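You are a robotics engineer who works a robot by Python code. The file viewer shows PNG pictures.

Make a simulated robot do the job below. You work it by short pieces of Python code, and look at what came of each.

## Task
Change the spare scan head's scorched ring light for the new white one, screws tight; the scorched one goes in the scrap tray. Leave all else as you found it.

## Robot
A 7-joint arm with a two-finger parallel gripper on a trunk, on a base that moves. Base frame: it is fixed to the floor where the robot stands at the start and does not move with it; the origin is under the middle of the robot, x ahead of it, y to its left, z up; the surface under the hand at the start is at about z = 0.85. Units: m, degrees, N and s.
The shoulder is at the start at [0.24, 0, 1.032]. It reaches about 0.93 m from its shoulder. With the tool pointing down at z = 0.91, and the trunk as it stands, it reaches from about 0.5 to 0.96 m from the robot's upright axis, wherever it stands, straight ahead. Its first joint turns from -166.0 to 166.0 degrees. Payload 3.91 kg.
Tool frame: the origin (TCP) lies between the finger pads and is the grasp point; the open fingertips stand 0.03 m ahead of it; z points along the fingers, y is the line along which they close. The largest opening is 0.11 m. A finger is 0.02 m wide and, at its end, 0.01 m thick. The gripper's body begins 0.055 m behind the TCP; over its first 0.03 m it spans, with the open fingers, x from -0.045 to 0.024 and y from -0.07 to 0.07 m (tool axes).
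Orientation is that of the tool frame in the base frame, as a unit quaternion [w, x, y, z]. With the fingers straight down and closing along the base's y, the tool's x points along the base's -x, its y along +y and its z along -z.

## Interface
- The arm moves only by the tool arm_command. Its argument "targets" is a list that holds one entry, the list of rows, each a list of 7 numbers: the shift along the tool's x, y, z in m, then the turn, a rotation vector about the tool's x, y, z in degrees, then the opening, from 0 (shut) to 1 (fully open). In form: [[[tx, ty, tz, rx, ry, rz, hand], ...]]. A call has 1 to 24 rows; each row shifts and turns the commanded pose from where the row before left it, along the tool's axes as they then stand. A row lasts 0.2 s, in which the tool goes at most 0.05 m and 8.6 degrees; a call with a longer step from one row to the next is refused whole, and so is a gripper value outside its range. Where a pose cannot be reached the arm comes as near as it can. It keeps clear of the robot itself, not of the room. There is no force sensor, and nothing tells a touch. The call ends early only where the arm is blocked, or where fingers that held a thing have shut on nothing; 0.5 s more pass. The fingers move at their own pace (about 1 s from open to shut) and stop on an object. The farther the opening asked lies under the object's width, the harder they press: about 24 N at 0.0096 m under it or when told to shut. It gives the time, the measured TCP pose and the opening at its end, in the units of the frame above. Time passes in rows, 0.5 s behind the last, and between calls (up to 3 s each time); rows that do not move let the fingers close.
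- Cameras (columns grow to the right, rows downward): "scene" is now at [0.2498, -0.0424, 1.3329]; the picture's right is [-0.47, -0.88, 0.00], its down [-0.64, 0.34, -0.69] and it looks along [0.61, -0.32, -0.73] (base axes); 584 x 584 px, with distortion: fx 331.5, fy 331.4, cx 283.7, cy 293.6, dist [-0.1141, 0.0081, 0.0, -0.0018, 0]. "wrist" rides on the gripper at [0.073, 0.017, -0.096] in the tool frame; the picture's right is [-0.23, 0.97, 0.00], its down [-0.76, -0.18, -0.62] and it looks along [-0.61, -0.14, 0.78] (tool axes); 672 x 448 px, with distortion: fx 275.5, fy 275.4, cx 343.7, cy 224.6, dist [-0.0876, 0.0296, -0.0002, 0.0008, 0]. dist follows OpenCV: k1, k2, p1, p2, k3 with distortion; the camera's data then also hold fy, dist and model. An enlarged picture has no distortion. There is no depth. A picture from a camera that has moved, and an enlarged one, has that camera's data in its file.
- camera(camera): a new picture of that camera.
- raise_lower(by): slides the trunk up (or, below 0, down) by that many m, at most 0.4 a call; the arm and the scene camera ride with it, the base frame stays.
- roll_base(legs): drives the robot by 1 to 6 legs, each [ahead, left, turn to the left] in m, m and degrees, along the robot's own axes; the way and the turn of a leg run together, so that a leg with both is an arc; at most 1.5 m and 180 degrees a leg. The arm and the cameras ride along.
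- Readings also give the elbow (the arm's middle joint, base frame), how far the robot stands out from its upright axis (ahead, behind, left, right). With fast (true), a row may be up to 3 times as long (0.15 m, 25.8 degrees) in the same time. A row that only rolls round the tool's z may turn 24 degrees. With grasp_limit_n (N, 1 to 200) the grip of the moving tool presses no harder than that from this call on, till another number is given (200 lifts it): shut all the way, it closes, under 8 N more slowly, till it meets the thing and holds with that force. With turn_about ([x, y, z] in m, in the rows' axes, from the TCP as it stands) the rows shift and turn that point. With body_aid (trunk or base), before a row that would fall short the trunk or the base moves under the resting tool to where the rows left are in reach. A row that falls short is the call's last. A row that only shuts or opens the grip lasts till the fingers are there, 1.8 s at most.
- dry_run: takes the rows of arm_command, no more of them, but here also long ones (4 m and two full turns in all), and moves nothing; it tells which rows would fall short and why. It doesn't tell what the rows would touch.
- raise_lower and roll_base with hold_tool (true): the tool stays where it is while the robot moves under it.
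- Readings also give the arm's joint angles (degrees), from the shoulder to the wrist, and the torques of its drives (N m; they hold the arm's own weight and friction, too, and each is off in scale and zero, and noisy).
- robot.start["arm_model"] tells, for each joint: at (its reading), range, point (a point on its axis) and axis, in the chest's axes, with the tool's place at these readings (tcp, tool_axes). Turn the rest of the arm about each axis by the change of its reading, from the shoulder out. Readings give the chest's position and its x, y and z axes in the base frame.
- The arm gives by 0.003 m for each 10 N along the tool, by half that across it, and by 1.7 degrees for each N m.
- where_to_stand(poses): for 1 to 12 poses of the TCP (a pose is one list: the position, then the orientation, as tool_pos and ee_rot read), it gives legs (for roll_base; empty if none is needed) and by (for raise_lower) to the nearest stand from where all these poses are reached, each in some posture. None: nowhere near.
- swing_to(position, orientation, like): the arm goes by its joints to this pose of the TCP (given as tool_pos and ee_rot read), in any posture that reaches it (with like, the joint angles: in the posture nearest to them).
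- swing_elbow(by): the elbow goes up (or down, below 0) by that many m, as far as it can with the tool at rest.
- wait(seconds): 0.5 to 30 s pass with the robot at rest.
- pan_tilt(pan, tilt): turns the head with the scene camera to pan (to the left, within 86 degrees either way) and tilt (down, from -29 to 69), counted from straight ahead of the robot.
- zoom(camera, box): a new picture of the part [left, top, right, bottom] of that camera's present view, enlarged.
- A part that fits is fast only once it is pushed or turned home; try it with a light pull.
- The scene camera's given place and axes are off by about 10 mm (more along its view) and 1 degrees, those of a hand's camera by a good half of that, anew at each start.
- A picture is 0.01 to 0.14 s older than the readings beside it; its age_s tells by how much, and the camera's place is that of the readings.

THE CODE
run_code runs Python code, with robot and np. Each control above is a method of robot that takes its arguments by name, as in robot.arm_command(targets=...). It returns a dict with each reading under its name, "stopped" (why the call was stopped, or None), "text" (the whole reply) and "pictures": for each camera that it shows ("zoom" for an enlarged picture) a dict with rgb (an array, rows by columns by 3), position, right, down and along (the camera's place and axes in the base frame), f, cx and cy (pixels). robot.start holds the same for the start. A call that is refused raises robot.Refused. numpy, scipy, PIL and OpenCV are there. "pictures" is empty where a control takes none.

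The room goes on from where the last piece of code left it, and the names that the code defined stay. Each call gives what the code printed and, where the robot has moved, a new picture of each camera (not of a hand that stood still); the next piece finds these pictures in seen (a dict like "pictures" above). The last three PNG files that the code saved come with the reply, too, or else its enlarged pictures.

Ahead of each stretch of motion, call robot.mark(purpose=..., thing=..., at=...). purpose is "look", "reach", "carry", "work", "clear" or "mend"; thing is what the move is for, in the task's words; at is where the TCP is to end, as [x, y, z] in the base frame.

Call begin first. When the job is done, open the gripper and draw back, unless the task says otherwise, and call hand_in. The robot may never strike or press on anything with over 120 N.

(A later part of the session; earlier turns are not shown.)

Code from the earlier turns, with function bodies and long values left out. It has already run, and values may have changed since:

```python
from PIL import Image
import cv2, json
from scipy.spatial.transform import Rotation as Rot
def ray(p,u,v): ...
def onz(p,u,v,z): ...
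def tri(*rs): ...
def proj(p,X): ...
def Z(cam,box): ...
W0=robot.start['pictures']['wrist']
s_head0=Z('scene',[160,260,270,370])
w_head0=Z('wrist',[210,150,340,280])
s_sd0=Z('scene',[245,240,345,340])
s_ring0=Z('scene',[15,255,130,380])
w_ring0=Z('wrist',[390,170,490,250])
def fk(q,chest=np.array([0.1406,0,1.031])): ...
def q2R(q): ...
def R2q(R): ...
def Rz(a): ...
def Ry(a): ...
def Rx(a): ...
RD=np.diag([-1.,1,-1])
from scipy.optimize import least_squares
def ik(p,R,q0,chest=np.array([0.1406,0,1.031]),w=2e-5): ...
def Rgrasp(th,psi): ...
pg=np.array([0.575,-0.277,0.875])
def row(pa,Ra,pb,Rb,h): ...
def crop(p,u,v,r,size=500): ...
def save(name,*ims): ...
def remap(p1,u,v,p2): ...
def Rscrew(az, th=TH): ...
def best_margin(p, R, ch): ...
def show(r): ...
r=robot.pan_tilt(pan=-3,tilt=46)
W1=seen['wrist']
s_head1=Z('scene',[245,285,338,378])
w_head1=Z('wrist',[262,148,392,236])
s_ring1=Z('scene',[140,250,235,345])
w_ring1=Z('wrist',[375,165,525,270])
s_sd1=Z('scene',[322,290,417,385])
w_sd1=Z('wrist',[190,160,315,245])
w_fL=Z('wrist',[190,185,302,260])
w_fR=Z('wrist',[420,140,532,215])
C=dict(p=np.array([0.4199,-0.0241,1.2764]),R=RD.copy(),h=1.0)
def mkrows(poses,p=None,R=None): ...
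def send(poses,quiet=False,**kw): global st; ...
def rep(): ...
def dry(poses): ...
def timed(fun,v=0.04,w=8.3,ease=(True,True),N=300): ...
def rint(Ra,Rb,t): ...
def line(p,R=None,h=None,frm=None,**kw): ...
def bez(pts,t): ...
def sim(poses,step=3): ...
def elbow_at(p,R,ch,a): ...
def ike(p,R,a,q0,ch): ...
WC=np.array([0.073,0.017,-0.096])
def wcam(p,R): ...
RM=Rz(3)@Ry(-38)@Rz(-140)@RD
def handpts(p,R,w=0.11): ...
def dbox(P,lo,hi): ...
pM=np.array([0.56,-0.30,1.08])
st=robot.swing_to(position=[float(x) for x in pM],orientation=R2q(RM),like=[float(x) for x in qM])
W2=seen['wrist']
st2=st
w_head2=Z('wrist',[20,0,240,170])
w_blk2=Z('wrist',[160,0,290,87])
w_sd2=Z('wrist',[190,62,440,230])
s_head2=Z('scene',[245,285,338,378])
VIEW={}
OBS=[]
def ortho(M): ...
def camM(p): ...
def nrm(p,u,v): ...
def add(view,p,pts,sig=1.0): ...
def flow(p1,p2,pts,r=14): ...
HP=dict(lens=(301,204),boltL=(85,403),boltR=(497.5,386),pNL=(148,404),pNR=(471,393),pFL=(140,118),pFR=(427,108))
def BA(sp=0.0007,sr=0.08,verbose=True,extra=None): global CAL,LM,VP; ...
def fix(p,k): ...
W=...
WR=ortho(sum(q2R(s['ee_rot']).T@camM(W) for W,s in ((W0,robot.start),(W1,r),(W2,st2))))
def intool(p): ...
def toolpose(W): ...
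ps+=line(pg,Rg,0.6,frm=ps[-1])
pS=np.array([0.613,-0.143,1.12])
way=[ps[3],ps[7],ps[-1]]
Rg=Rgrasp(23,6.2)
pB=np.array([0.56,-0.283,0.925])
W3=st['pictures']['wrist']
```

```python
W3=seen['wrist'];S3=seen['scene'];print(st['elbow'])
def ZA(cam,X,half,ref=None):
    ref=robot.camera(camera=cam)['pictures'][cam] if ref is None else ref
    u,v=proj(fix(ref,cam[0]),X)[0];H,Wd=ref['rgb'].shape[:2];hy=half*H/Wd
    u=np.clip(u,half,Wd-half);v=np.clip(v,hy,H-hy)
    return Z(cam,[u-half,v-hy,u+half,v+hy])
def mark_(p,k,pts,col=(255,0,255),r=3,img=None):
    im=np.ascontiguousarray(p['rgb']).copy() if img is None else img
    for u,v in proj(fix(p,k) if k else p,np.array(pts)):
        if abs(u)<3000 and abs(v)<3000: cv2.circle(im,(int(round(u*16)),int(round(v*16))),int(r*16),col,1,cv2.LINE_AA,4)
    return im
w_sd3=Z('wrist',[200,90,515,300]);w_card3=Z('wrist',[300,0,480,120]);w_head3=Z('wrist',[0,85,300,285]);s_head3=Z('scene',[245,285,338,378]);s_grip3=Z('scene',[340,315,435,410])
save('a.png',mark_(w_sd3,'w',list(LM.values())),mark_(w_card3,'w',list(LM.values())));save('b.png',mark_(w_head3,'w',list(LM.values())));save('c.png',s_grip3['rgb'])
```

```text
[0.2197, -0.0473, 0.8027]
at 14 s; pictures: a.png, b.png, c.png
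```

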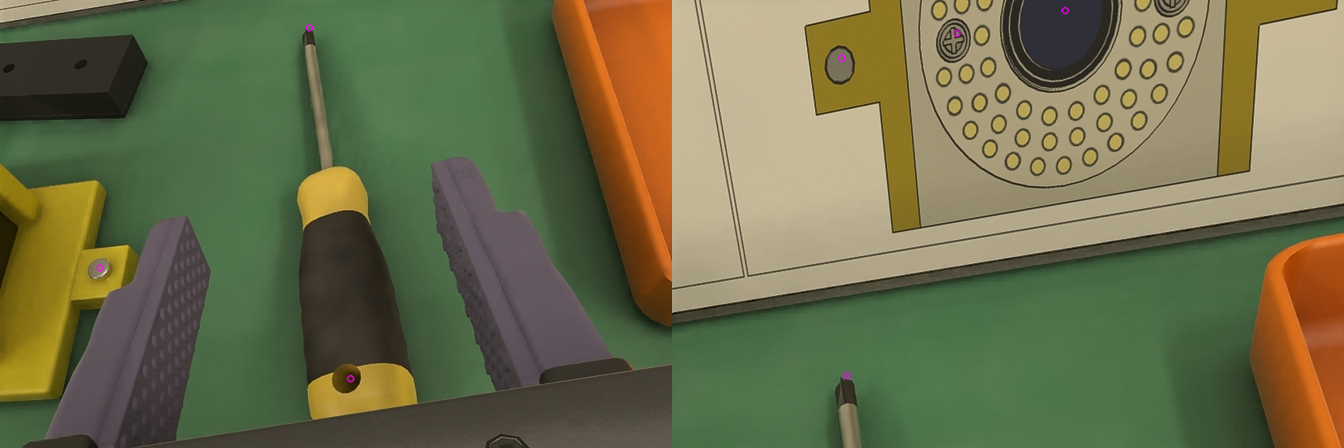

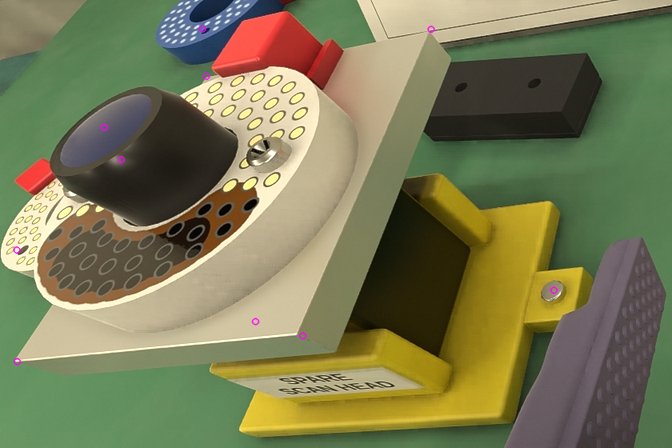

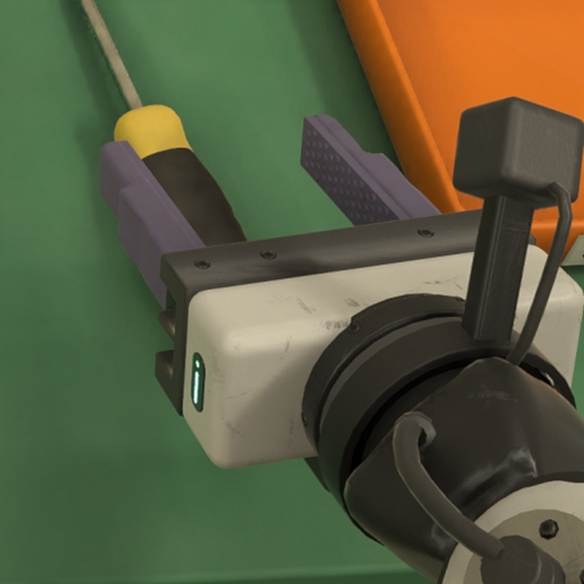

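```python
add('w3',w_sd3,dict(sdh=(346,378.5)),1.5);add('w3',w_card3,dict(cL=(839.5-672,64.5),cSL=(953.5-672,40.5),tip=(844-672,379)),1.2)
add('w3',w_head3,dict(boltR=(553,290.5),pNL=(17,362),pNR=(301,335),pFR=(430.5,31),hN=(22,250),k1=(534.5,83),k2=(461,88),kFR=(587,53),yNRb=(511,432),yNLb=(247,437)),1.0)
add('w2',w_blk2,dict(k1=(1080-672,133),kFR=(1209-672,141)),1.2);add('w2',w_head2,dict(yNRb=(508,434)),1.5);add('s1',s_head1,dict(kFR=(439,97),yNRb=(479,531),yNLb=(123,545)),1.5)
add('s3',s_head3,flow(s_head1,s_head3,{k:v for k,v in HP.items() if k!='lens'}))
FT=[(nrm(w_fL,352,81),[.0097,-.055,.03]),(nrm(w_fL,431,235),[-.0097,-.055,.03]),(nrm(w_fR,173,99),[.0097,.055,.03]),(nrm(w_fR,173,287),[-.0097,.055,.03])]
WR=ortho(RD.T@camM(W0)+RD.T@camM(W1)+RM.T@camM(W2)+Rg.T@camM(W3))
def ex(L,d):
    P=WC+WR@d[1,:3];R=WR@Rot.from_rotvec(d[1,3:]).as_matrix();o=[]
    for m,X in FT:
        c=R.T@(np.array(X)-P);o+=list((c[:2]/c[2]-m)*c[2]/0.0005)
    return np.array(o)
BA(extra=ex)
print(toolpose(W3)[0]-pB,np.degrees(Rot.from_matrix(toolpose(W3)[1]@Rg.T).as_rotvec()))
def vp(p,v):
    o=dict(p);P,M=VP[v];o.update(position=P,right=M[:,0],down=M[:,1],along=M[:,2]);return o
def plane(p,a,b):
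    o,d=ray(p,*a);n=np.cross(d,ray(p,*b)[1]);n/=np.linalg.norm(n);return n,n@o
pl=[plane(vp(w_sd3,'w3'),(308,30),(361,385)),plane(vp(w_sd2,'w2'),(375,38),(260.5,404)),plane(vp(s_sd0,'s0'),(110,138),(439,444)),plane(vp(s_sd1,'s1'),(167,86),(342,462)),plane(vp(w_sd1,'w1'),(489,406),(256,86))]
A=np.array([p[0] for p in pl]);b=np.array([p[1] for p in pl])
for x in (0.555,0.6,0.742):
    yz=np.linalg.lstsq(A[:,1:],b-A[:,0]*x,rcond=None)[0];print(x,yz,(A@np.r_[x,yz]-b))
for l,r_ in [((283,238),(337,249)),((277,266),(327,281)),((254,315),(321,337)),((240,355),(309,373)),((223,402),(296,418)),((255,437),(256,437))]:
    a=onz(vp(w_sd2,'w2'),*l,0.865);b_=onz(vp(w_sd2,'w2'),*r_,0.865);print((a+b_)/2,np.linalg.norm(a-b_))
```

```text
s [1.1 6.  5.5] [ 0.26  0.47 -0.39] sd [1.2 1.3 1.2] [0.11 0.1  0.15]
w [-2.3 -1.6 -4.8] [0.31 0.12 0.17] sd [0.4 0.4 0.6] [0.08 0.1  0.14]
s0 [ 0.3  0.  -0.2] [-0.02  0.   -0.01]
w0 [ 0.2 -0.4 -0.3] [-0.02  0.01  0.02]
s1 [-0.1 -0.1 -0. ] [ 0.01 -0.01  0.  ]
w1 [-0.   0.2  0.4] [ 0.02 -0.03  0.01]
w2 [ 0.2  0.8 -0. ] [ 0.04  0.03 -0.04]
s2 [-0.  -0.1  0.1] [-0.    0.01  0.01]
w3 [-0.4 -0.4 -0. ] [-0.03 -0.04  0.01]
s3 [-0.1  0.   0.1] [0. 0. 0.]
bF [0.919  0.1579 0.8602] [6.4 2.2 5.1]
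bN [0.8544 0.1336 0.8611] [5.3 1.8 4.6]
boltL [ 0.6128 -0.0367  0.8601] [1.3 0.6 1.9]
boltR [ 0.6136 -0.1811  0.8597] [0.8 0.5 1.1]
cC [ 0.8142 -0.3336  0.9002] [2.9 1.3 2.9]
cL [ 0.8168 -0.2715  0.9005] [1.5 0.8 1.3]
cR [ 0.8078 -0.3943  0.9029] [3.9 2.2 4. ]
cSL [ 0.815  -0.3042  0.9004] [1.5 0.9 1.3]
cSR [ 0.8107 -0.3625  0.9017] [3.3 1.7 3.4]
hF [0.7328 0.1212 0.8621] [2.9 1.2 3.1]
hN [0.674  0.1544 0.8616] [1.4 1.1 1.5]
k1 [ 0.7321 -0.1499  0.8651] [1.2 0.7 1.5]
kFR [ 0.7478 -0.1756  0.8652] [1.2 0.7 1.4]
lens [ 0.6136 -0.1088  0.9615] [0.7 0.5 0.9]
pFL [ 0.683  -0.0589  0.9288] [1.5 0.6 1.6]
pFR [ 0.6833 -0.159   0.9288] [0.9 0.6 1. ]
pNL [ 0.5638 -0.059   0.9287] [0.7 0.6 1. ]
pNR [ 0.564  -0.1589  0.9279] [0.6 0.5 0.9]
sdh [ 0.5552 -0.2832  0.8789] [0.7 0.6 1.3]
tip [ 0.7443 -0.2637  0.853 ] [1.3 0.7 1.4]
yNLb [ 0.5624 -0.0488  0.8516] [0.8 0.8 1.2]
yNRb [ 0.5618 -0.1685  0.849 ] [0.8 0.7 1.3]
rms 0.5742434234521019 [('w3', 'yNRb', np.float64(3.9)), ('w2', 'yNRb', np.float64(3.2)), ('w1', 'lens', np.float64(1.7)), ('s1', 'yNRb', np.float64(1.6)), ('s1', 'yNLb', np.float64(1.6))]
[ 0.0009  0.0005 -0.001 ] [0.0365 0.1233 0.0498]
0.555 [-0.2859  0.8654] [ 0.0003 -0.0003 -0.     -0.      0.0001]
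0.6 [-0.2806  0.8624] [ 0.0002 -0.0003 -0.     -0.      0.0001]
0.742 [-0.264   0.8528] [ 0.0002 -0.0002 -0.0001 -0.      0.0002]
[ 0.6344 -0.2758  0.865 ] 0.025622216141482964
[ 0.6199 -0.2782  0.865 ] 0.024098094524833934
[ 0.5945 -0.2822  0.865 ] 0.032473234438920785
[ 0.5757 -0.284   0.865 ] 0.03278088842183393
[ 0.5531 -0.2865  0.865 ] 0.034233024824232995
[ 0.5407 -0.2897  0.865 ] 0.00045763174585597215
at 14 s; pictures: none, as the robot has not moved
```

```python
Rg=Rgrasp(24,6.7);pg=np.array([0.570,-0.2843,0.873])
robot.mark(purpose='reach',thing='screwdriver',at=list(map(float,pg)))
ps=line(pg,Rg,0.58,v=0.015)
send(ps+[(pg,Rg,0.58),(pg,Rg,0.0)])
def look():
    global W,S
    W=robot.camera(camera='wrist')['pictures']['wrist'];S=robot.camera(camera='scene')['pictures']['scene']
look()
w_g=Z('wrist',[160,20,550,280]);s_g=Z('scene',[315,295,445,425]);W4=W
save('a.png',w_g['rgb']);save('b.png',s_g['rgb'])
```

```text
t 17.3 pos [0.5698, -0.2834, 0.8725] err mm [-0.2  0.9 -0.5] deg [ 0.22 -0.13  0.13] w 0.0329 
  q [116.2, -13.3, -59.1, 127.5, -133.1, 86.9, -55.1] tau [-0.2, 0.09, -2.2, 7.31, 0.82, -0.53, -0.08] chest [0.078, -0.0578, 1.1618]
at 17 s; pictures: scene, wrist, a.png, b.png
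```

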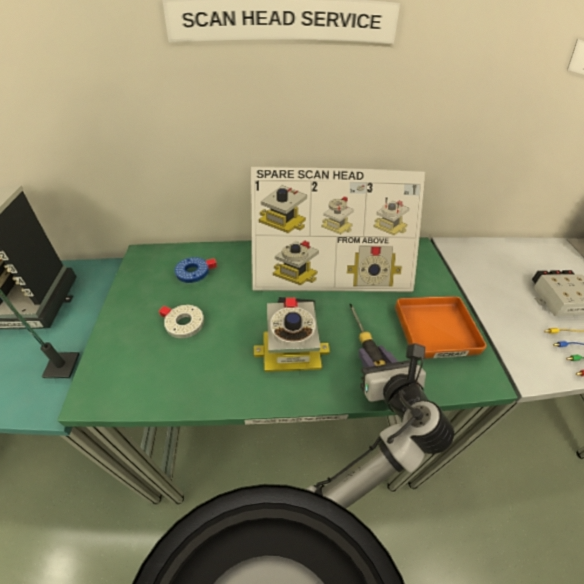

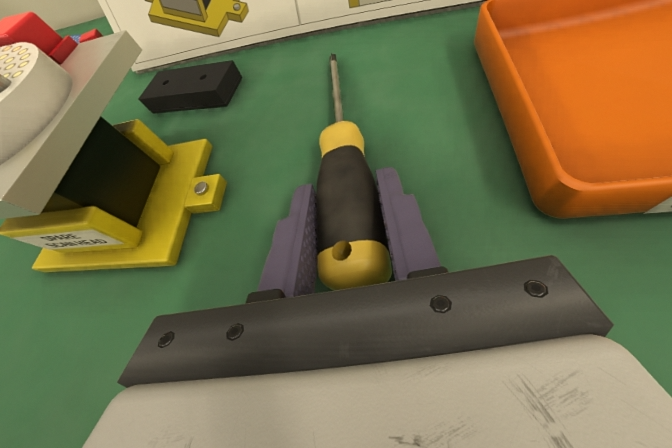

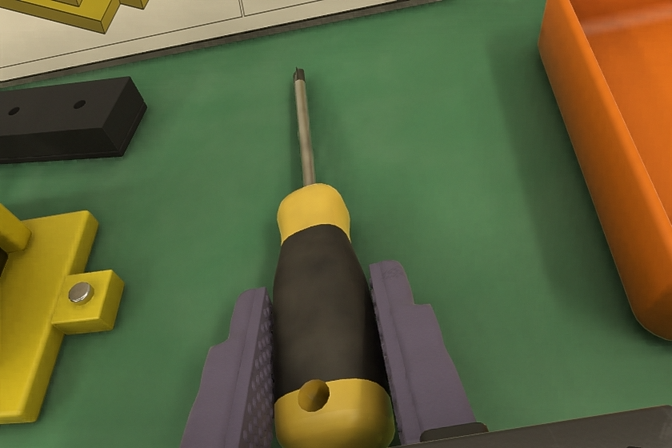

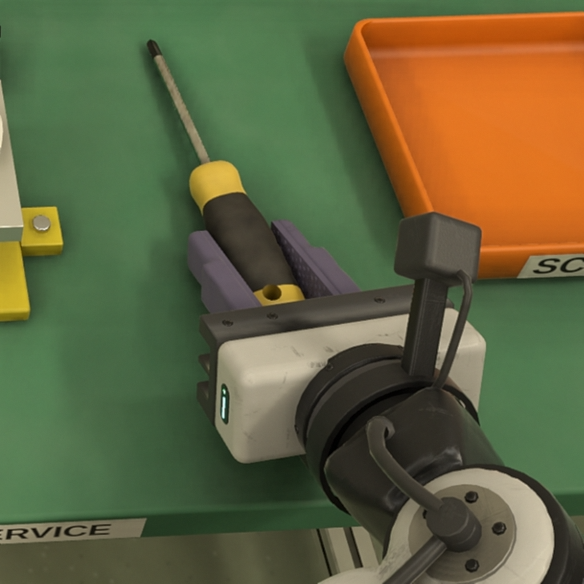

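```python
w_t=Z('wrist',[277,25,389,100]);s_t=Z('scene',[322,290,417,385])
def circ(c,r,n=24): return np.array(c)+r*np.stack([np.cos(np.arange(n)*2*np.pi/n),np.sin(np.arange(n)*2*np.pi/n),np.zeros(n)],1)
def cropX(p,X,r,size=300,pts=None,col=(255,0,255)):
    u,v=proj(p,X)[0];rp=r*p['f']/((np.array(X)-p['position'])@p['along']);im=crop(p,u,v,rp,size)
    if pts is not None:
        for a,b in (proj(p,pts)-[u-rp,v-rp])*size/(2*rp): cv2.circle(im,(int(a*16),int(b*16)),20,col,-1,cv2.LINE_AA,4)
    return im
SR=np.array([0.6136,-0.1428,0.9445]);SL=np.array([0.6136,-0.0748,0.9445])
rowsI=[]
for X in (SR,SL):
    rowsI.append(np.hstack([cropX(vp(p,v),X,0.009,300,np.vstack([circ(X,0.003,12),circ(X-[0,0,0.004],0.005)])) for p,v in((s_head0,'s0'),(s_head1,'s1'),(w_head1,'w1'),(w_head2,'w2'),(w_head3,'w3'))]))
Image.fromarray(np.vstack(rowsI)).save('a.png')
T=np.array([0.7443,-0.2637,0.8528])
save('b.png',cropX(fix(w_t,'w'),T,0.012,400,[T]),cropX(fix(s_t,'s'),T,0.012,400,[T]),cropX(vp(s_sd1,'s1'),T,0.012,400,[T]))
TIP=Rg.T@(T-pg);U=Rg.T@np.array([0.187,0.0219,-0.0126]);U/=np.linalg.norm(U);print(TIP,U,np.degrees(np.arctan2(U[0],U[2])))
print(toolpose(W4)[0]-pg,np.degrees(Rot.from_matrix(toolpose(W4)[1]@Rg.T).as_rotvec()))
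def Rs(az):
    x=np.array([1,0,0.])-U*U[0];x/=np.linalg.norm(x);B=np.stack([x,np.cross(U,x),U],1)
    return Rz(az)@np.diag([1.,-1,-1])@B.T
def tp(tip,az,h=0.0):
    R=Rs(az);return np.array(tip)-R@TIP,R,h
def f2(t):
    s=np.clip((t-0.08)/0.92,0,1);R=Rz((AZ0-6.7)*s)@rint(Rg,Rs(6.7),s)
    return bez([T,T+[0,0,0.14],[0.74,-0.22,1.03],SR+[0,0,0.04]],t)-R@TIP,R,0.0
AZ0=-100
ps=timed(f2);print(len(ps),dry(ps));sim(ps,2)
print(np.array([p+R@TIP for p,R,h in ps]).round(3))
```

```text
[ 0.0529 -0.0001  0.1686] [0.3448 0.0004 0.9387] 20.171342553424722
[ 0.0003  0.0013 -0.0005] [ 0.2095 -0.1369 -0.0363]
19 every row is in reach
0 [ 117.  -10.  -61.  129. -133.   87.  -51.] 0.0 [ 0.23 -0.03  0.8 ]
2 [ 107.    4.  -69.  142. -150.   90.  -16.] 0.0 [ 0.2 -0.1  0.8]
4 [  76.   32.  -58.  145. -157.  110.   25.] 0.0 [ 0.26 -0.25  0.86]
6 [  70.   70.  -66.  135. -129.  115.   71.] 0.0 [ 0.33 -0.37  1.05]
8 [  62.   88.  -66.  121. -108.  115.   92.] 0.0 [ 0.38 -0.36  1.16]
10 [ 57.  95. -66. 107. -94. 115. 102.] 0.0 [ 0.4  -0.34  1.21]
12 [ 55.  98. -66.  98. -84. 115. 112.] 0.0 [ 0.41 -0.33  1.22]
14 [ 57.  95. -63.  95. -77. 114. 124.] 0.0 [ 0.4  -0.34  1.21]
16 [ 63.  90. -59. 100. -72. 110. 137.] 0.0 [ 0.37 -0.37  1.18]
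18 [ 68.  86. -58. 106. -70. 106. 144.] 0.0 [ 0.34 -0.38  1.16]
[[ 0.744 -0.263  0.873]
 [ 0.744 -0.262  0.898]
 [ 0.743 -0.26   0.916]
 [ 0.742 -0.257  0.932]
 [ 0.741 -0.253  0.947]
 [ 0.738 -0.249  0.96 ]
 [ 0.735 -0.244  0.971]
 [ 0.731 -0.238  0.981]
 [ 0.726 -0.232  0.989]
 [ 0.72  -0.225  0.995]
 [ 0.712 -0.217  0.999]
 [ 0.703 -0.208  1.002]
 [ 0.693 -0.199  1.003]
 [ 0.681 -0.189  1.002]
 [ 0.667 -0.178  1.   ]
 [ 0.651 -0.167  0.997]
 [ 0.633 -0.155  0.991]
 [ 0.62  -0.147  0.987]
 [ 0.614 -0.143  0.985]]
at 17 s; pictures: scene, wrist, a.png, b.png
```

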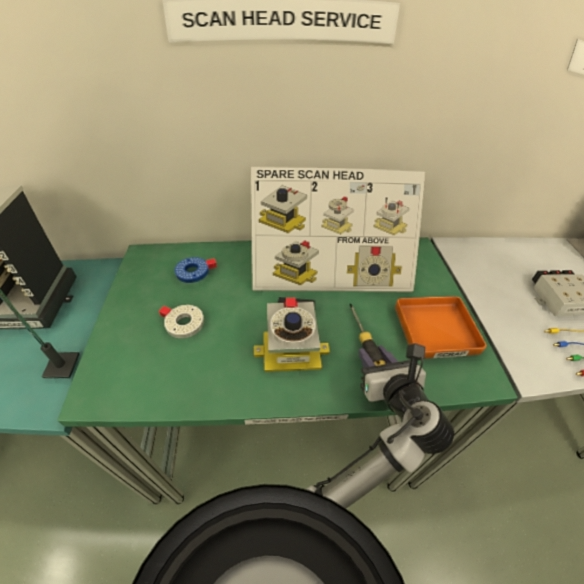

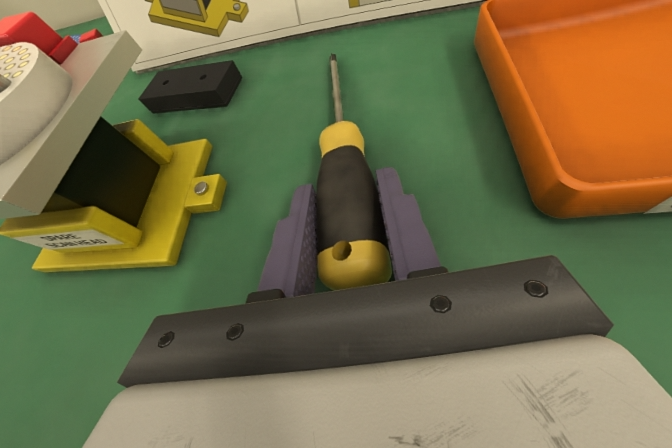

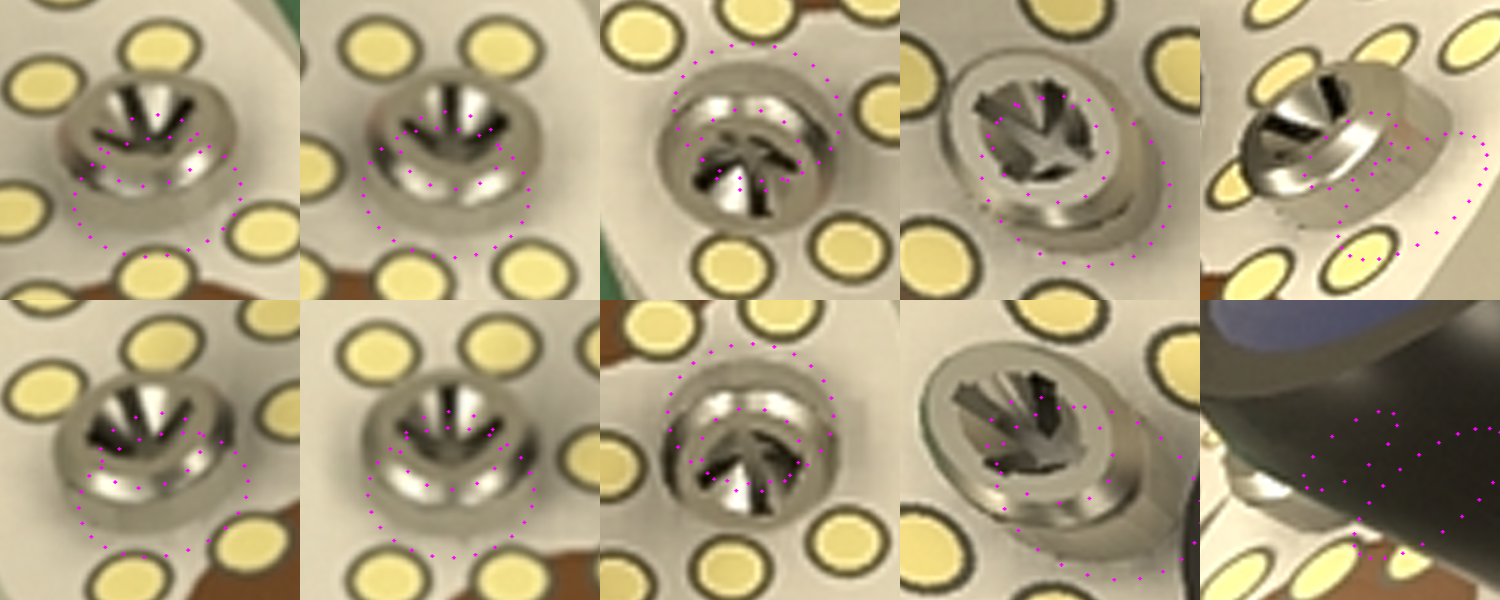

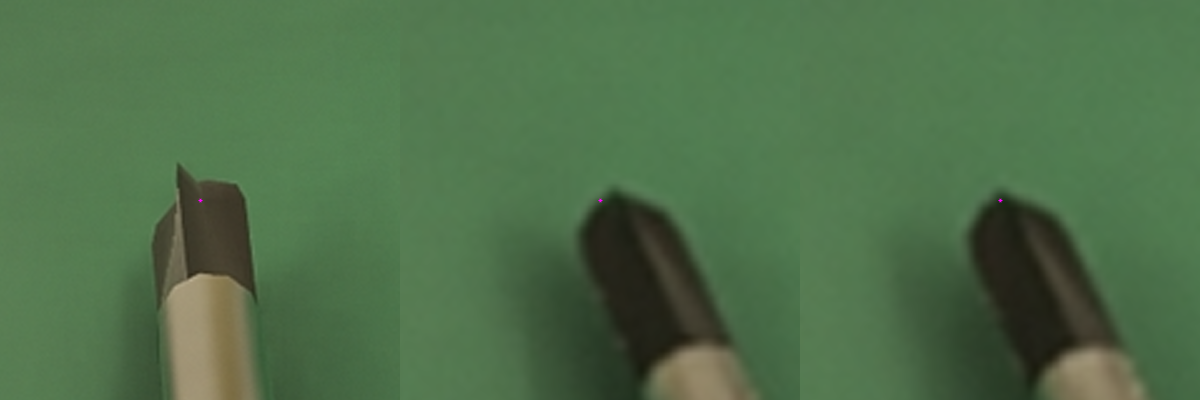

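```python
SR=np.array([0.6136,-0.1428,0.9465]);SL=np.array([0.6136,-0.0748,0.9465])
TIP0=TIP.copy();U0=U.copy();T0=T.copy();pg0=pg.copy();Rg0=Rg.copy()
AZ0=-101
ps=timed(f2,v=0.03,w=7.2)
robot.mark(purpose='carry',thing='screwdriver',at=list(map(float,ps[-1][0])))
send(ps);look();print(st['elbow'])
def tiperr():
    p,R=toolpose(W);return ((p+R@TIP-C['p']-C['R']@TIP)*1e3).round(1)
print(tiperr())
w_t5=Z('wrist',[277,25,389,100]);w_head5=ZA('wrist',[0.6136,-0.12,0.945],95,W);s_head5=Z('scene',[245,285,338,378]);s_sh5=ZA('scene',C['p']+C['R']@(TIP-0.07*U),47,S)
Tn=C['p']+C['R']@TIP
save('a.png',cropX(intool(w_t),TIP,0.012,448,[TIP]),cropX(intool(w_t5),TIP,0.012,448,[TIP]),mark_(w_head5,'w',list(LM.values())))
save('b.png',mark_(s_head5,'s',[Tn,SR,SL]),mark_(s_sh5,'s',[Tn+[0,0,k*0.02] for k in range(10)]))
```

```text
t 22.3 pos [0.6108, -0.1506, 1.1636] err mm [-1.   0.4  0.6] deg [ 0.1  -0.22  0.25] w 0.0329 
  q [74.9, 99.2, -67.6, 106.1, -60.5, 93.2, 139.1] tau [-0.94, 14.73, 7.74, -2.36, 0.38, -0.25, -0.09] chest [0.0784, -0.0561, 1.1613]
[0.3005, -0.3916, 1.2332]
[-0.2  1.1 -0.4]
at 22 s; pictures: scene, wrist, a.png, b.png
```

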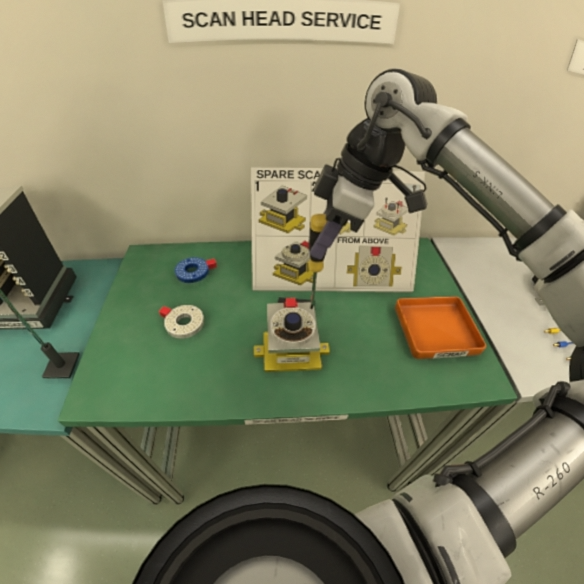

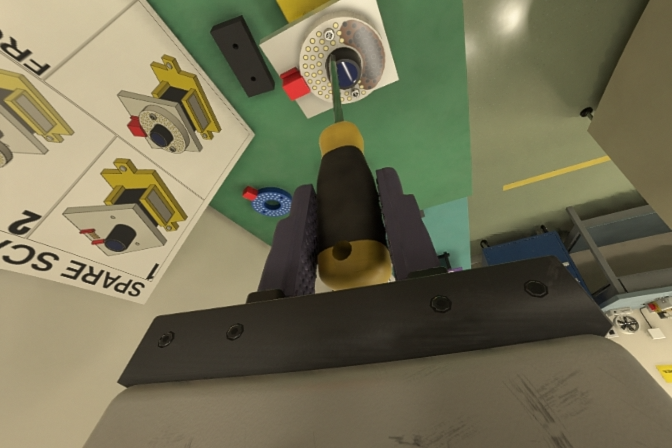

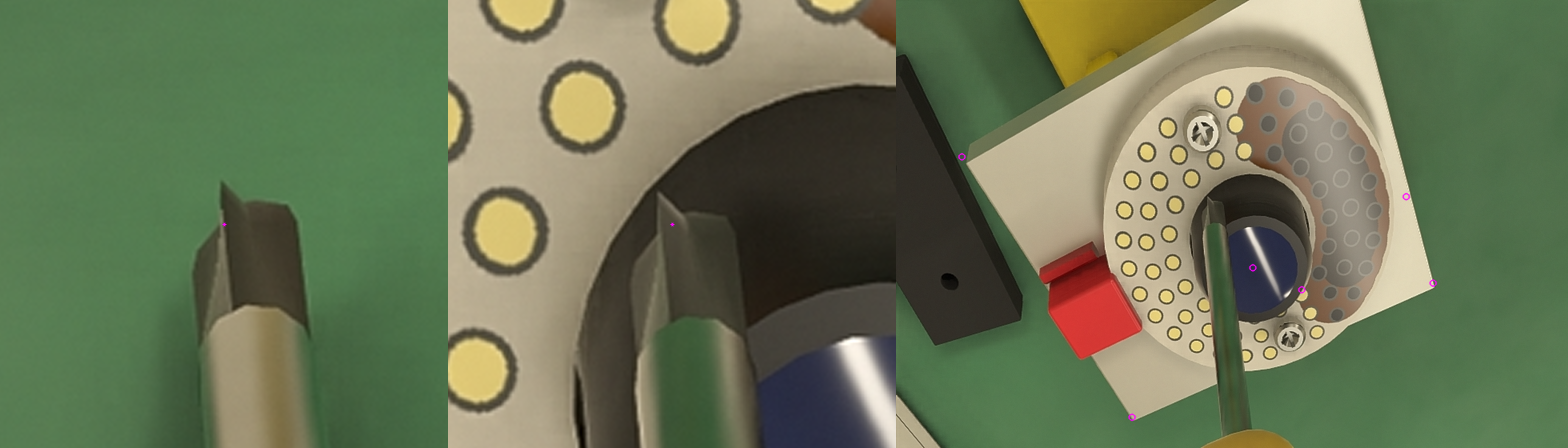

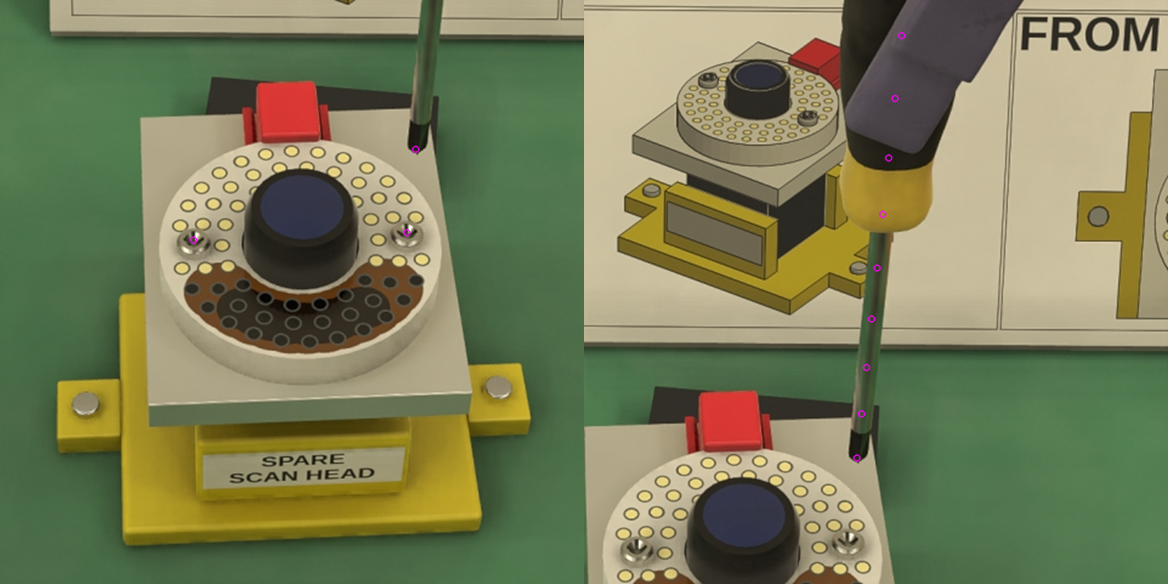

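```python
W5=W
def leds(p,amin=25,amax=6000):
    im=cv2.GaussianBlur(p['rgb'].astype(np.float32),(0,0),0.8);R_,G_,B_=im[...,0],im[...,1],im[...,2]
    m=((R_-B_)/(R_+1)>0.29)&(G_/(R_+1)>0.86)&(G_/(R_+1)<1.02)&(R_>150)&(B_/(R_+1)>0.42)
    n,lab,stt,cen=cv2.connectedComponentsWithStats(m.astype(np.uint8));out=[]
    for i in range(1,n):
        a=stt[i,4]
        if amin<a<amax:
            ys,xs=np.nonzero(lab==i);cv=np.cov(xs,ys);fill=a/(4*np.pi*np.sqrt(max(np.linalg.det(cv),1e-9)));ev=np.linalg.eigvalsh(cv)
            if fill>0.95 and ev[0]/ev[1]>0.15 and xs.min()>0 and ys.min()>0 and xs.max()<m.shape[1]-1 and ys.max()<m.shape[0]-1: out.append([*cen[i],a])
    return np.array(out).reshape(-1,3)
d=leds(w_ring0);print(len(d))
P=np.array([onz(vp(w_ring0,'w0'),u,v,0.8625) for u,v,a in d]);hN=onz(vp(w_ring0,'w0'),344,143,0.8625);hF=onz(vp(w_ring0,'w0'),242,314,0.8625)
c=(hN+hF)/2;a0=np.degrees(np.arctan2(*(hN-hF)[[1,0]]))-90;print(c,a0,np.linalg.norm(hN-hF))
Q=(P-c)@Rz(a0);rr=np.hypot(Q[:,0],Q[:,1]);an=np.degrees(np.arctan2(Q[:,1],Q[:,0]))%360
for lo,hi in((0.02,0.028),(0.028,0.036),(0.036,0.045)):
    k=(rr>lo)&(rr<hi);print(k.sum(),rr[k].mean().round(5),rr[k].std().round(5),np.sort(an[k]).round(1))
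```

```text
64
[0.7029 0.1376 0.8625] 60.88783618694532 0.06776447246452297
18 0.02493 0.00022 [  9.1  29.1  49.2  69.4  89.3 109.6 130.  150.2 170.4 190.5 210.7 230.7 250.5 270.2 289.9 309.8 329.5 349.3]
20 0.0319 0.00022 [  7.4  23.9  40.3  56.6  73.  106.1 122.6 139.1 155.6 172.3 188.4 205.1 221.5 237.7 254.  286.4 302.6 318.6 335.  351.4]
26 0.03889 0.00023 [ 12.3  25.   38.   50.7  63.9  76.7 102.5 115.4 128.6 141.5 154.5 167.3 180.3 193.2 206.  218.9 231.8 244.7 257.3 282.8 295.6 308.4 321.1 333.9 346.7 359.4]
at 22 s; pictures: none, as the robot has not moved
```

```python
LED=[]
for r_,n,o in((0.025,18,0.5),(0.032,22,0.5),(0.039,28,0)):
    for k in range(n):
        a=2*np.pi*(k+o)/n;x=np.array([r_*np.cos(a),r_*np.sin(a),0])
        if np.hypot(x[0],abs(x[1])-0.034)>0.007: LED.append(x)
LED=np.array(LED)
def ringpts(g,L=LED): return np.array(L)@Rz(g[3]).T+g[:3]
def match(p,X,search=0.004):
    uv=proj(p,X);dist=(X.mean(0)-p['position'])@p['along'];s=p['f']/dist
    d=leds(p,amin=0.25*np.pi*(0.0017*s)**2,amax=3*np.pi*(0.0018*s)**2)[:,:2]
    if len(d)==0: return np.zeros(0,int),d
    D=d[:,None]-uv[None];c=D.reshape(-1,2);c=c[np.linalg.norm(c,axis=1)<search*s]
    if len(c)==0: return np.zeros(0,int),d[:0]
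    sc=[np.exp(-(np.linalg.norm(D-t,axis=2).min(1)/(0.0006*s))**2).sum() for t in c];t=c[np.argmax(sc)]
    E=np.linalg.norm(D-t,axis=2);k=E.min(1)<0.0012*s
    return E.argmin(1)[k],d[k]
RING={'old':np.array([0.6136,-0.1088,0.9425,0.]),'new':np.array([0.7029,0.1376,0.8625,60.7])};ROBS=[]
def addring(view,p,name,sig=0.6):
    VIEW.setdefault(view,(np.array(p['position']),camM(p)))
    i,d=match(vp(p,view) if view in VP else fix(p,view[0]),ringpts(RING[name]));print(view,name,len(i),end='; ')
    for k,(u,v) in zip(i,d): ROBS.append((view,name,k,nrm(p,u,v),sig/p['f']))
for v,p in(('s0',s_head0),('w0',w_head0),('s1',s_head1),('w1',w_head1),('s2',s_head2),('w2',w_head2),('s3',s_head3),('w3',w_head3),('w5',w_head5),('s5',s_head5)): addring(v,p,'old')
for v,p in(('s0',s_ring0),('w0',w_ring0),('s1',s_ring1),('w1',w_ring1)): addring(v,p,'new')
w_blk5=Z('wrist',[185,8,320,98]);w_blue5=Z('wrist',[215,165,327,240])
add('w5',w_head5,dict(pFR=(966.5-896,162),pNL=(1436-896,287),pFL=(1135-896,421),k3=(949.5-896,281.5)))
def BA(sp=0.0007,sr=0.08,verbose=True,extra=ex):
    global CAL,LM,VP
    vs=list(VIEW);names=sorted({o[1] for o in OBS if len({k[0] for k in OBS if k[1]==o[1]})>1});ob=[o for o in OBS if o[1] in names];rn=list(RING)
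    X0=[tri(*[(VIEW[v][0],(lambda d:d/np.linalg.norm(d))(VIEW[v][1]@np.r_[m,1])) for v,n2,m,s in ob if n2==n])[0] for n in names];nl=len(names)
    vi=np.array([vs.index(o[0]) for o in ob+ROBS]);li=np.array([names.index(o[1]) for o in ob]+[nl+rn.index(o[1])*len(LED)+o[2] for o in ROBS]);M=np.array([o[-2] for o in ob+ROBS]);SG=np.array([o[-1] for o in ob+ROBS])
    P0=np.array([VIEW[v][0] for v in vs]);M0=np.array([VIEW[v][1] for v in vs]);ci=np.array([0 if v[0]=='s' else 1 for v in vs]);nv=len(vs);o1=12+6*nv
    def unpack(x):
        d=x[:12].reshape(2,6);e=x[12:o1].reshape(nv,6);X=x[o1:o1+3*nl].reshape(-1,3);G=x[o1+3*nl:].reshape(-1,4)*[1,1,1,100]
        P=P0+np.einsum('vij,vj->vi',M0,d[ci,:3])+e[:,:3];R=Rot.from_rotvec(e[:,3:]).as_matrix()@M0@Rot.from_rotvec(d[ci,3:]).as_matrix()
        return d,e,np.vstack([X]+[ringpts(g) for g in G]),P,R,G
    def f(x):
        d,e,X,P,R,G=unpack(x);c=np.einsum('oji,oj->oi',R[vi],X[li]-P[vi])
        res=[((c[:,:2]/c[:,2:]-M)/SG[:,None]).ravel(),(d/np.array([[.008,.008,.015]+[.015]*3,[.005,.005,.008]+[.009]*3])).ravel(),(e/np.array([sp]*3+[np.radians(sr)]*3)).ravel()]
        if extra: res.append(extra(dict(zip(names,X)),d))
        return np.concatenate(res)
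    s=least_squares(f,np.r_[np.zeros(o1),np.ravel(X0),np.ravel([RING[n]/[1,1,1,100] for n in rn])],x_scale=0.001,loss='soft_l1',f_scale=2.0)
    d,e,X,P,R,G=unpack(s.x);sd=np.sqrt(np.diag(np.linalg.inv(s.jac.T@s.jac)))
    CAL={'s':d[0].copy(),'w':d[1].copy()};LM=dict(zip(names,X.copy()));VP={v:(P[i],R[i]) for i,v in enumerate(vs)};RING.update(zip(rn,G))
    if verbose:
        for i in(0,1): print('sw'[i],(d[i,:3]*1e3).round(1),np.degrees(d[i,3:]).round(2),'sd',(sd[6*i:6*i+3]*1e3).round(1),np.degrees(sd[6*i+3:6*i+6]).round(2))
        for i,v in enumerate(vs): print(v,(e[i,:3]*1e3).round(1),np.degrees(e[i,3:]).round(2))
        print({n:X[i].round(4).tolist() for i,n in enumerate(names)},RING)
        rr=np.linalg.norm(s.fun[:2*len(vi)].reshape(-1,2),axis=1);print('rms',np.sqrt((rr**2).mean()),[((ob+ROBS)[i][:2],round(float(rr[i]),1)) for i in np.argsort(-rr)[:5]])
print();BA()
save('a.png',mark_(vp(w_blk5,'w5'),None,list(LM.values())),mark_(vp(w_blue5,'w5'),None,list(LM.values())))
```

```text
s0 old 31; w0 old 24; s1 old 35; w1 old 35; s2 old 35; w2 old 35; s3 old 35; w3 old 25; w5 old 34; s5 old 34; s0 new 64; w0 new 64; s1 new 64; w1 new 46; 
s [1.  5.5 6.3] [ 0.23  0.46 -0.35] sd [0.7 0.7 0.7] [0.06 0.07 0.08]
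w [-2.4 -1.5 -5.2] [0.33 0.1  0.2 ] sd [0.3 0.3 0.6] [0.06 0.06 0.08]
s0 [-0.1  0.2  0.2] [-0.02  0.02  0.01]
w0 [ 0.5 -0.3 -0.2] [ 0.   -0.    0.03]
s1 [-0.1 -0.1 -0.1] [ 0.03 -0.02 -0.01]
w1 [0.1 0.1 0.3] [ 0.09 -0.07 -0.02]
w2 [ 0.1  1.  -0.1] [ 0.07  0.04 -0.02]
s2 [-0.   0.   0.1] [-0.01  0.    0.01]
w3 [-0.5 -0.1 -0.2] [ 0.   -0.05  0.04]
s3 [ 0.1  0.  -0. ] [ 0.01  0.   -0.  ]
w5 [-0.2 -0.7  0.3] [-0.02 -0.03  0.02]
s5 [ 0.2  0.  -0.1] [-0.    0.01 -0.  ]
{'bF': [0.9214, 0.1586, 0.8587], 'bN': [0.8566, 0.1343, 0.8597], 'boltL': [0.613, -0.0364, 0.8604], 'boltR': [0.6135, -0.1805, 0.8601], 'cC': [0.8148, -0.3334, 0.8996], 'cL': [0.8168, -0.271, 0.9006], 'cR': [0.809, -0.3945, 0.9017], 'cSL': [0.8151, -0.3037, 0.9005], 'cSR': [0.8116, -0.3624, 0.9007], 'hF': [0.7341, 0.1217, 0.8612], 'hN': [0.6737, 0.1544, 0.8624], 'k1': [0.7322, -0.1493, 0.8652], 'kFR': [0.7478, -0.175, 0.8654], 'lens': [0.6133, -0.1085, 0.9621], 'pFL': [0.6821, -0.0586, 0.93], 'pFR': [0.6829, -0.1585, 0.9293], 'pNL': [0.5636, -0.0587, 0.9293], 'pNR': [0.5639, -0.1585, 0.9283], 'sdh': [0.555, -0.2827, 0.8792], 'tip': [0.7441, -0.2632, 0.8532], 'yNLb': [0.5622, -0.0485, 0.8522], 'yNRb': [0.562, -0.168, 0.8493]} {'old': array([ 0.6133, -0.1085,  0.944 ,  0.0353]), 'new': array([ 0.7042,  0.1381,  0.8618, 60.7192])}
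rms 0.7115988241029252 [(('w3', 'old'), 5.9), (('w3', 'old'), 5.5), (('w3', 'yNRb'), 5.0), (('w2', 'old'), 4.3), (('w0', 'old'), 3.7)]
at 22 s; pictures: a.png
```

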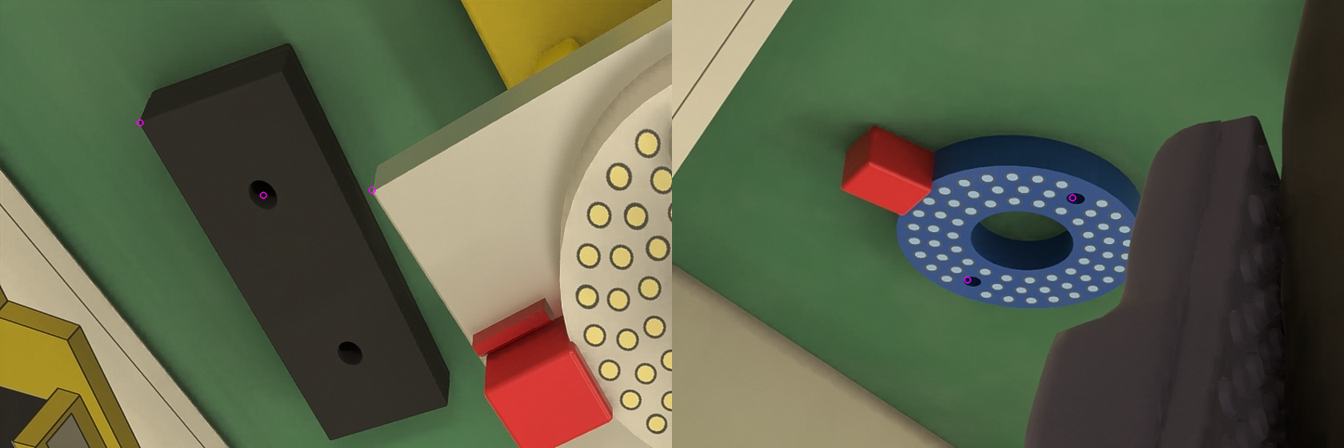

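```python
add('w5',w_blk5,dict(k1=(262.5,194.5),k2=(350,353),kFR=(139,122)));add('w5',w_blue5,dict(bN=(1076-672,198.5),bF=(972-672,281.5)))
OBS[:]=[o for o in OBS if o[1] not in('yNRb','k3')];BA(verbose=False);print(LM['k1'],LM['k2'],RING)
def camtool():
    d=CAL['w'];return WC+WR@d[:3],WR@Rot.from_rotvec(d[3:]).as_matrix()
def tool_from(p):
    c,M=camtool();R=camM(p)@M.T;return np.array(p['position'])-R@c,R
def withpose(p,P,M):
    o=dict(p);o.update(position=np.array(P),right=M[:,0],down=M[:,1],along=M[:,2]);return o
def same(p,q): return withpose(p,q['position'],camM(q))
def locate(p,k,g,sr=0.08,sp=0.0012):
    p=fix(p,k);X=ringpts(g);i,d=match(p,X);P0,M0=p['position'],camM(p)
    def cam(x): return withpose(p,P0+x[:3],Rot.from_rotvec(x[3:]).as_matrix()@M0)
    s=least_squares(lambda x:np.r_[((proj(cam(x),X[i])-d)/0.6).ravel(),x[:3]/sp,x[3:]/np.radians(sr)],np.zeros(6),x_scale=1e-3,loss='soft_l1')
    if len(i)<8: print('few leds',len(i))
    return cam(s.x)
def shaftpts(p,tip,u,L=0.09):
    n=np.cross(u,tip-p['position']);n/=np.linalg.norm(n)
    return np.array([tip]+[tip-u*s+n*k*0.003 for s in np.arange(0.003,L,0.003) for k in(-1,1)])
p5,R5=tool_from(vp(w_t5,'w5'));print((p5-C['p'])*1e3,np.degrees(Rot.from_matrix(R5@C['R'].T).as_rotvec()))
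w_sh5=Z('wrist',[260,40,410,140])
def showshaft(ims,tip,u,name='a.png'):
    Image.fromarray(np.hstack([cropX(p,tip-u*s,0.012,400,shaftpts(p,tip,u)) for p in ims for s in(0.006,0.075)])).save(name)
showshaft([vp(w_sh5,'w5'),vp(s_sh5,'s5')],p5+R5@TIP,R5@U)
```

```text
[ 0.7323 -0.1492  0.8651] [ 0.7394 -0.1056  0.8648] {'old': array([ 0.6134, -0.1084,  0.944 ,  0.0459]), 'new': array([ 0.7041,  0.1382,  0.8619, 60.7347])}
[-0.4225  0.0917 -0.2797] [ 0.0714 -0.0471  0.1071]
at 22 s; pictures: a.png
```

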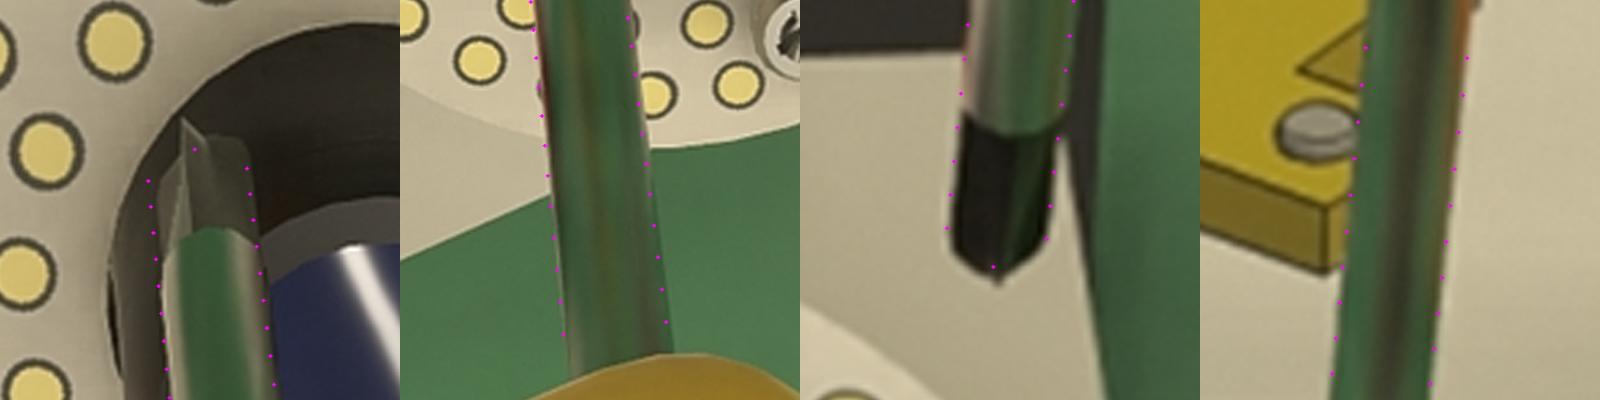

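```python
TIP=TIP+0.0018*U+np.array([0.0001,0.00035,0])
g=RING['old'];SR=ringpts(g,[[0,-0.034,0.0035]])[0];SL=ringpts(g,[[0,0.034,0.0035]])[0];GOLD=g.copy()
def force(s1,s0):
    q=np.array(s1['joint angles']);ch=np.array(s1['chest position']);p,R,_=fk(q,ch);x=p+R@TIP;J=[]
    for i in range(7):
        q2=q.copy();q2[i]+=0.01;p2,R2,_=fk(q2,ch);J.append((p2+R2@TIP-x)/np.radians(0.01))
    w=1/np.array([.4,.4,.2,.2,.06,.06,.06]);return -np.linalg.lstsq(np.array(J)*w[:,None],(np.array(s1['joint torques'])-s0['joint torques'])*w,rcond=None)[0]
def check(X,name='a.png',g=None,r=0.012):
    global wz,sz,wl,sl
    g=GOLD if g is None else g
    look();wz=Z('wrist',[277,20,389,95]);wb=Z('wrist',[225,0,441,144]);sz=Z('scene',[245,280,338,373])
    wl=same(wz,locate(wb,'w',g));sl=locate(sz,'s',g,sr=0.02)
    p,R=tool_from(wl);t=p+R@TIP
    print('tip-screw mm',((t-X)*1e3).round(1),'cmd',((C['p']+C['R']@TIP-X)*1e3).round(1),'by readings',tiperr(),'tilt',np.degrees(R@U)[:2].round(2))
    ims=[cropX(wl,X,r,400),cropX(wl,X,r,400,np.vstack([shaftpts(wl,t,R@U),circ(X,0.004)])),cropX(sl,X,r,400),cropX(sl,X,r,400,np.vstack([shaftpts(sl,t,R@U),circ(X,0.004),circ(X-[0,0,0.0035],0.005)]))]
    save(name,*ims)
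free=st
ps=line(*tp(SR+[0,0,0.004],AZ0),v=0.015,ease=(True,False));ps+=line(*tp(SR+[0,0,-0.005],AZ0),frm=ps[-1],v=0.003,ease=(False,True))
robot.mark(purpose='work',thing='right screw of the scorched ring light',at=list(map(float,ps[-1][0])))
send(ps);print('F',force(st,free));check(SR)
```

```text
t 23.9 pos [0.6119, -0.1509, 1.1224] err mm [-0.1 -0.3  1.6] deg [ 0.19 -0.15  0.27] w 0.0329 
  q [75.9, 96.3, -71.4, 109.2, -64.0, 90.1, 138.5] tau [-0.85, 14.03, 6.32, -0.9, 0.09, -0.27, 0.0] chest [0.0783, -0.0561, 1.1614]
F [-0.5503 -0.5429  4.725 ]
tip-screw mm [-0.2 -0.1 -4.2] cmd [ 0.  0. -5.] by readings [0.2 2.  1.1] tilt [0.09 0.06]
at 24 s; pictures: scene, wrist, a.png
```

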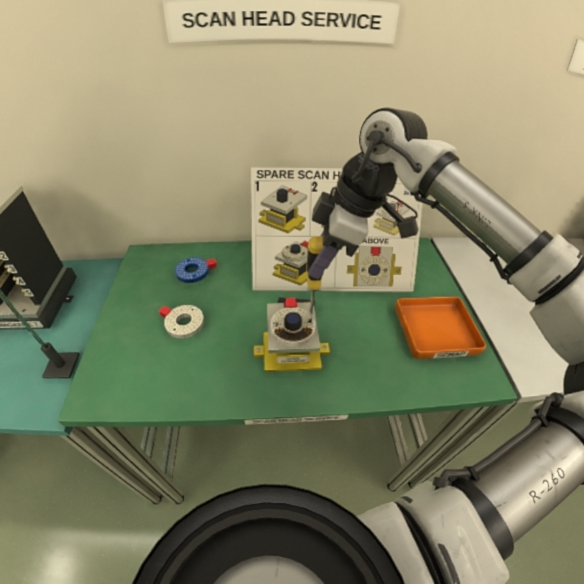

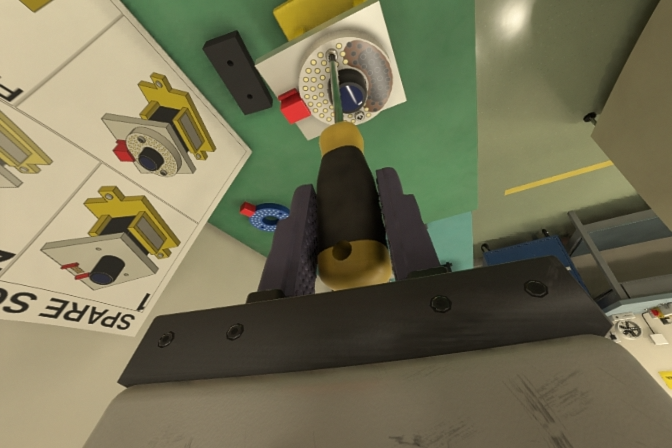

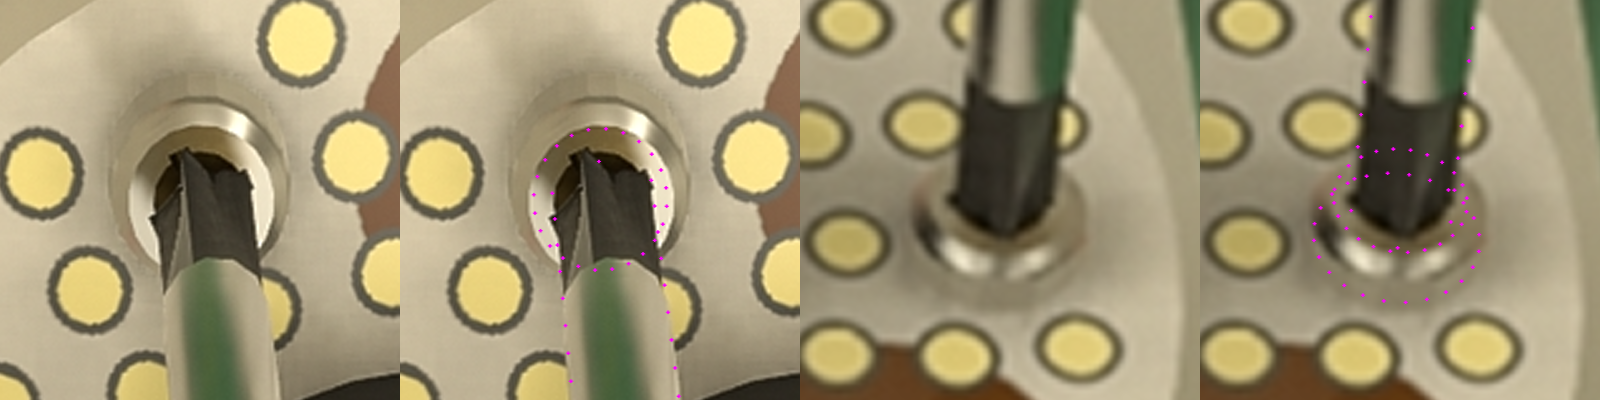

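```python
def turn(X,a0,a1,dz=0,**kw): return timed(lambda t:tp(np.array(X)+[0,0,dz*t],a0+(a1-a0)*t),**kw)
Xp=SR+[0,0,-0.007]
print(dry(turn(Xp,AZ0,260)))
ps=[tp(Xp,AZ0)]+turn(Xp,AZ0,AZ0+135,0.0003,w=8.5)
send(ps);print('F',force(st,free),st['elbow']);check(SR)
```

```text
would fall short: row 22, 23, 24 (row 22: joint 7 at its end (1 is at the shoulder); short by 0.003 m and 16.0 degrees; another posture of the arm reaches the last pose; with body_aid the robot looks for a place from which the rows are in reach)
t 28.1 pos [0.6195, -0.1373, 1.1233] err mm [-0.7  0.3  4.2] deg [-0.21 -0.14 -0.06] w 0.0329 
  q [56.6, 110.9, -85.2, 98.2, -65.5, 111.5, 9.5] tau [-0.93, 12.59, 4.66, -2.2, 0.15, -0.35, -0.1] chest [0.0784, -0.0569, 1.1603]
F [0.6768 1.2702 7.8158] [0.3912, -0.3175, 1.293]
tip-screw mm [ 1.4  0.1 -3.9] cmd [ 0.   0.  -6.7] by readings [-1.4 -0.8  3.2] tilt [ 0.2  -0.17]
at 28 s; pictures: scene, wrist, a.png
```

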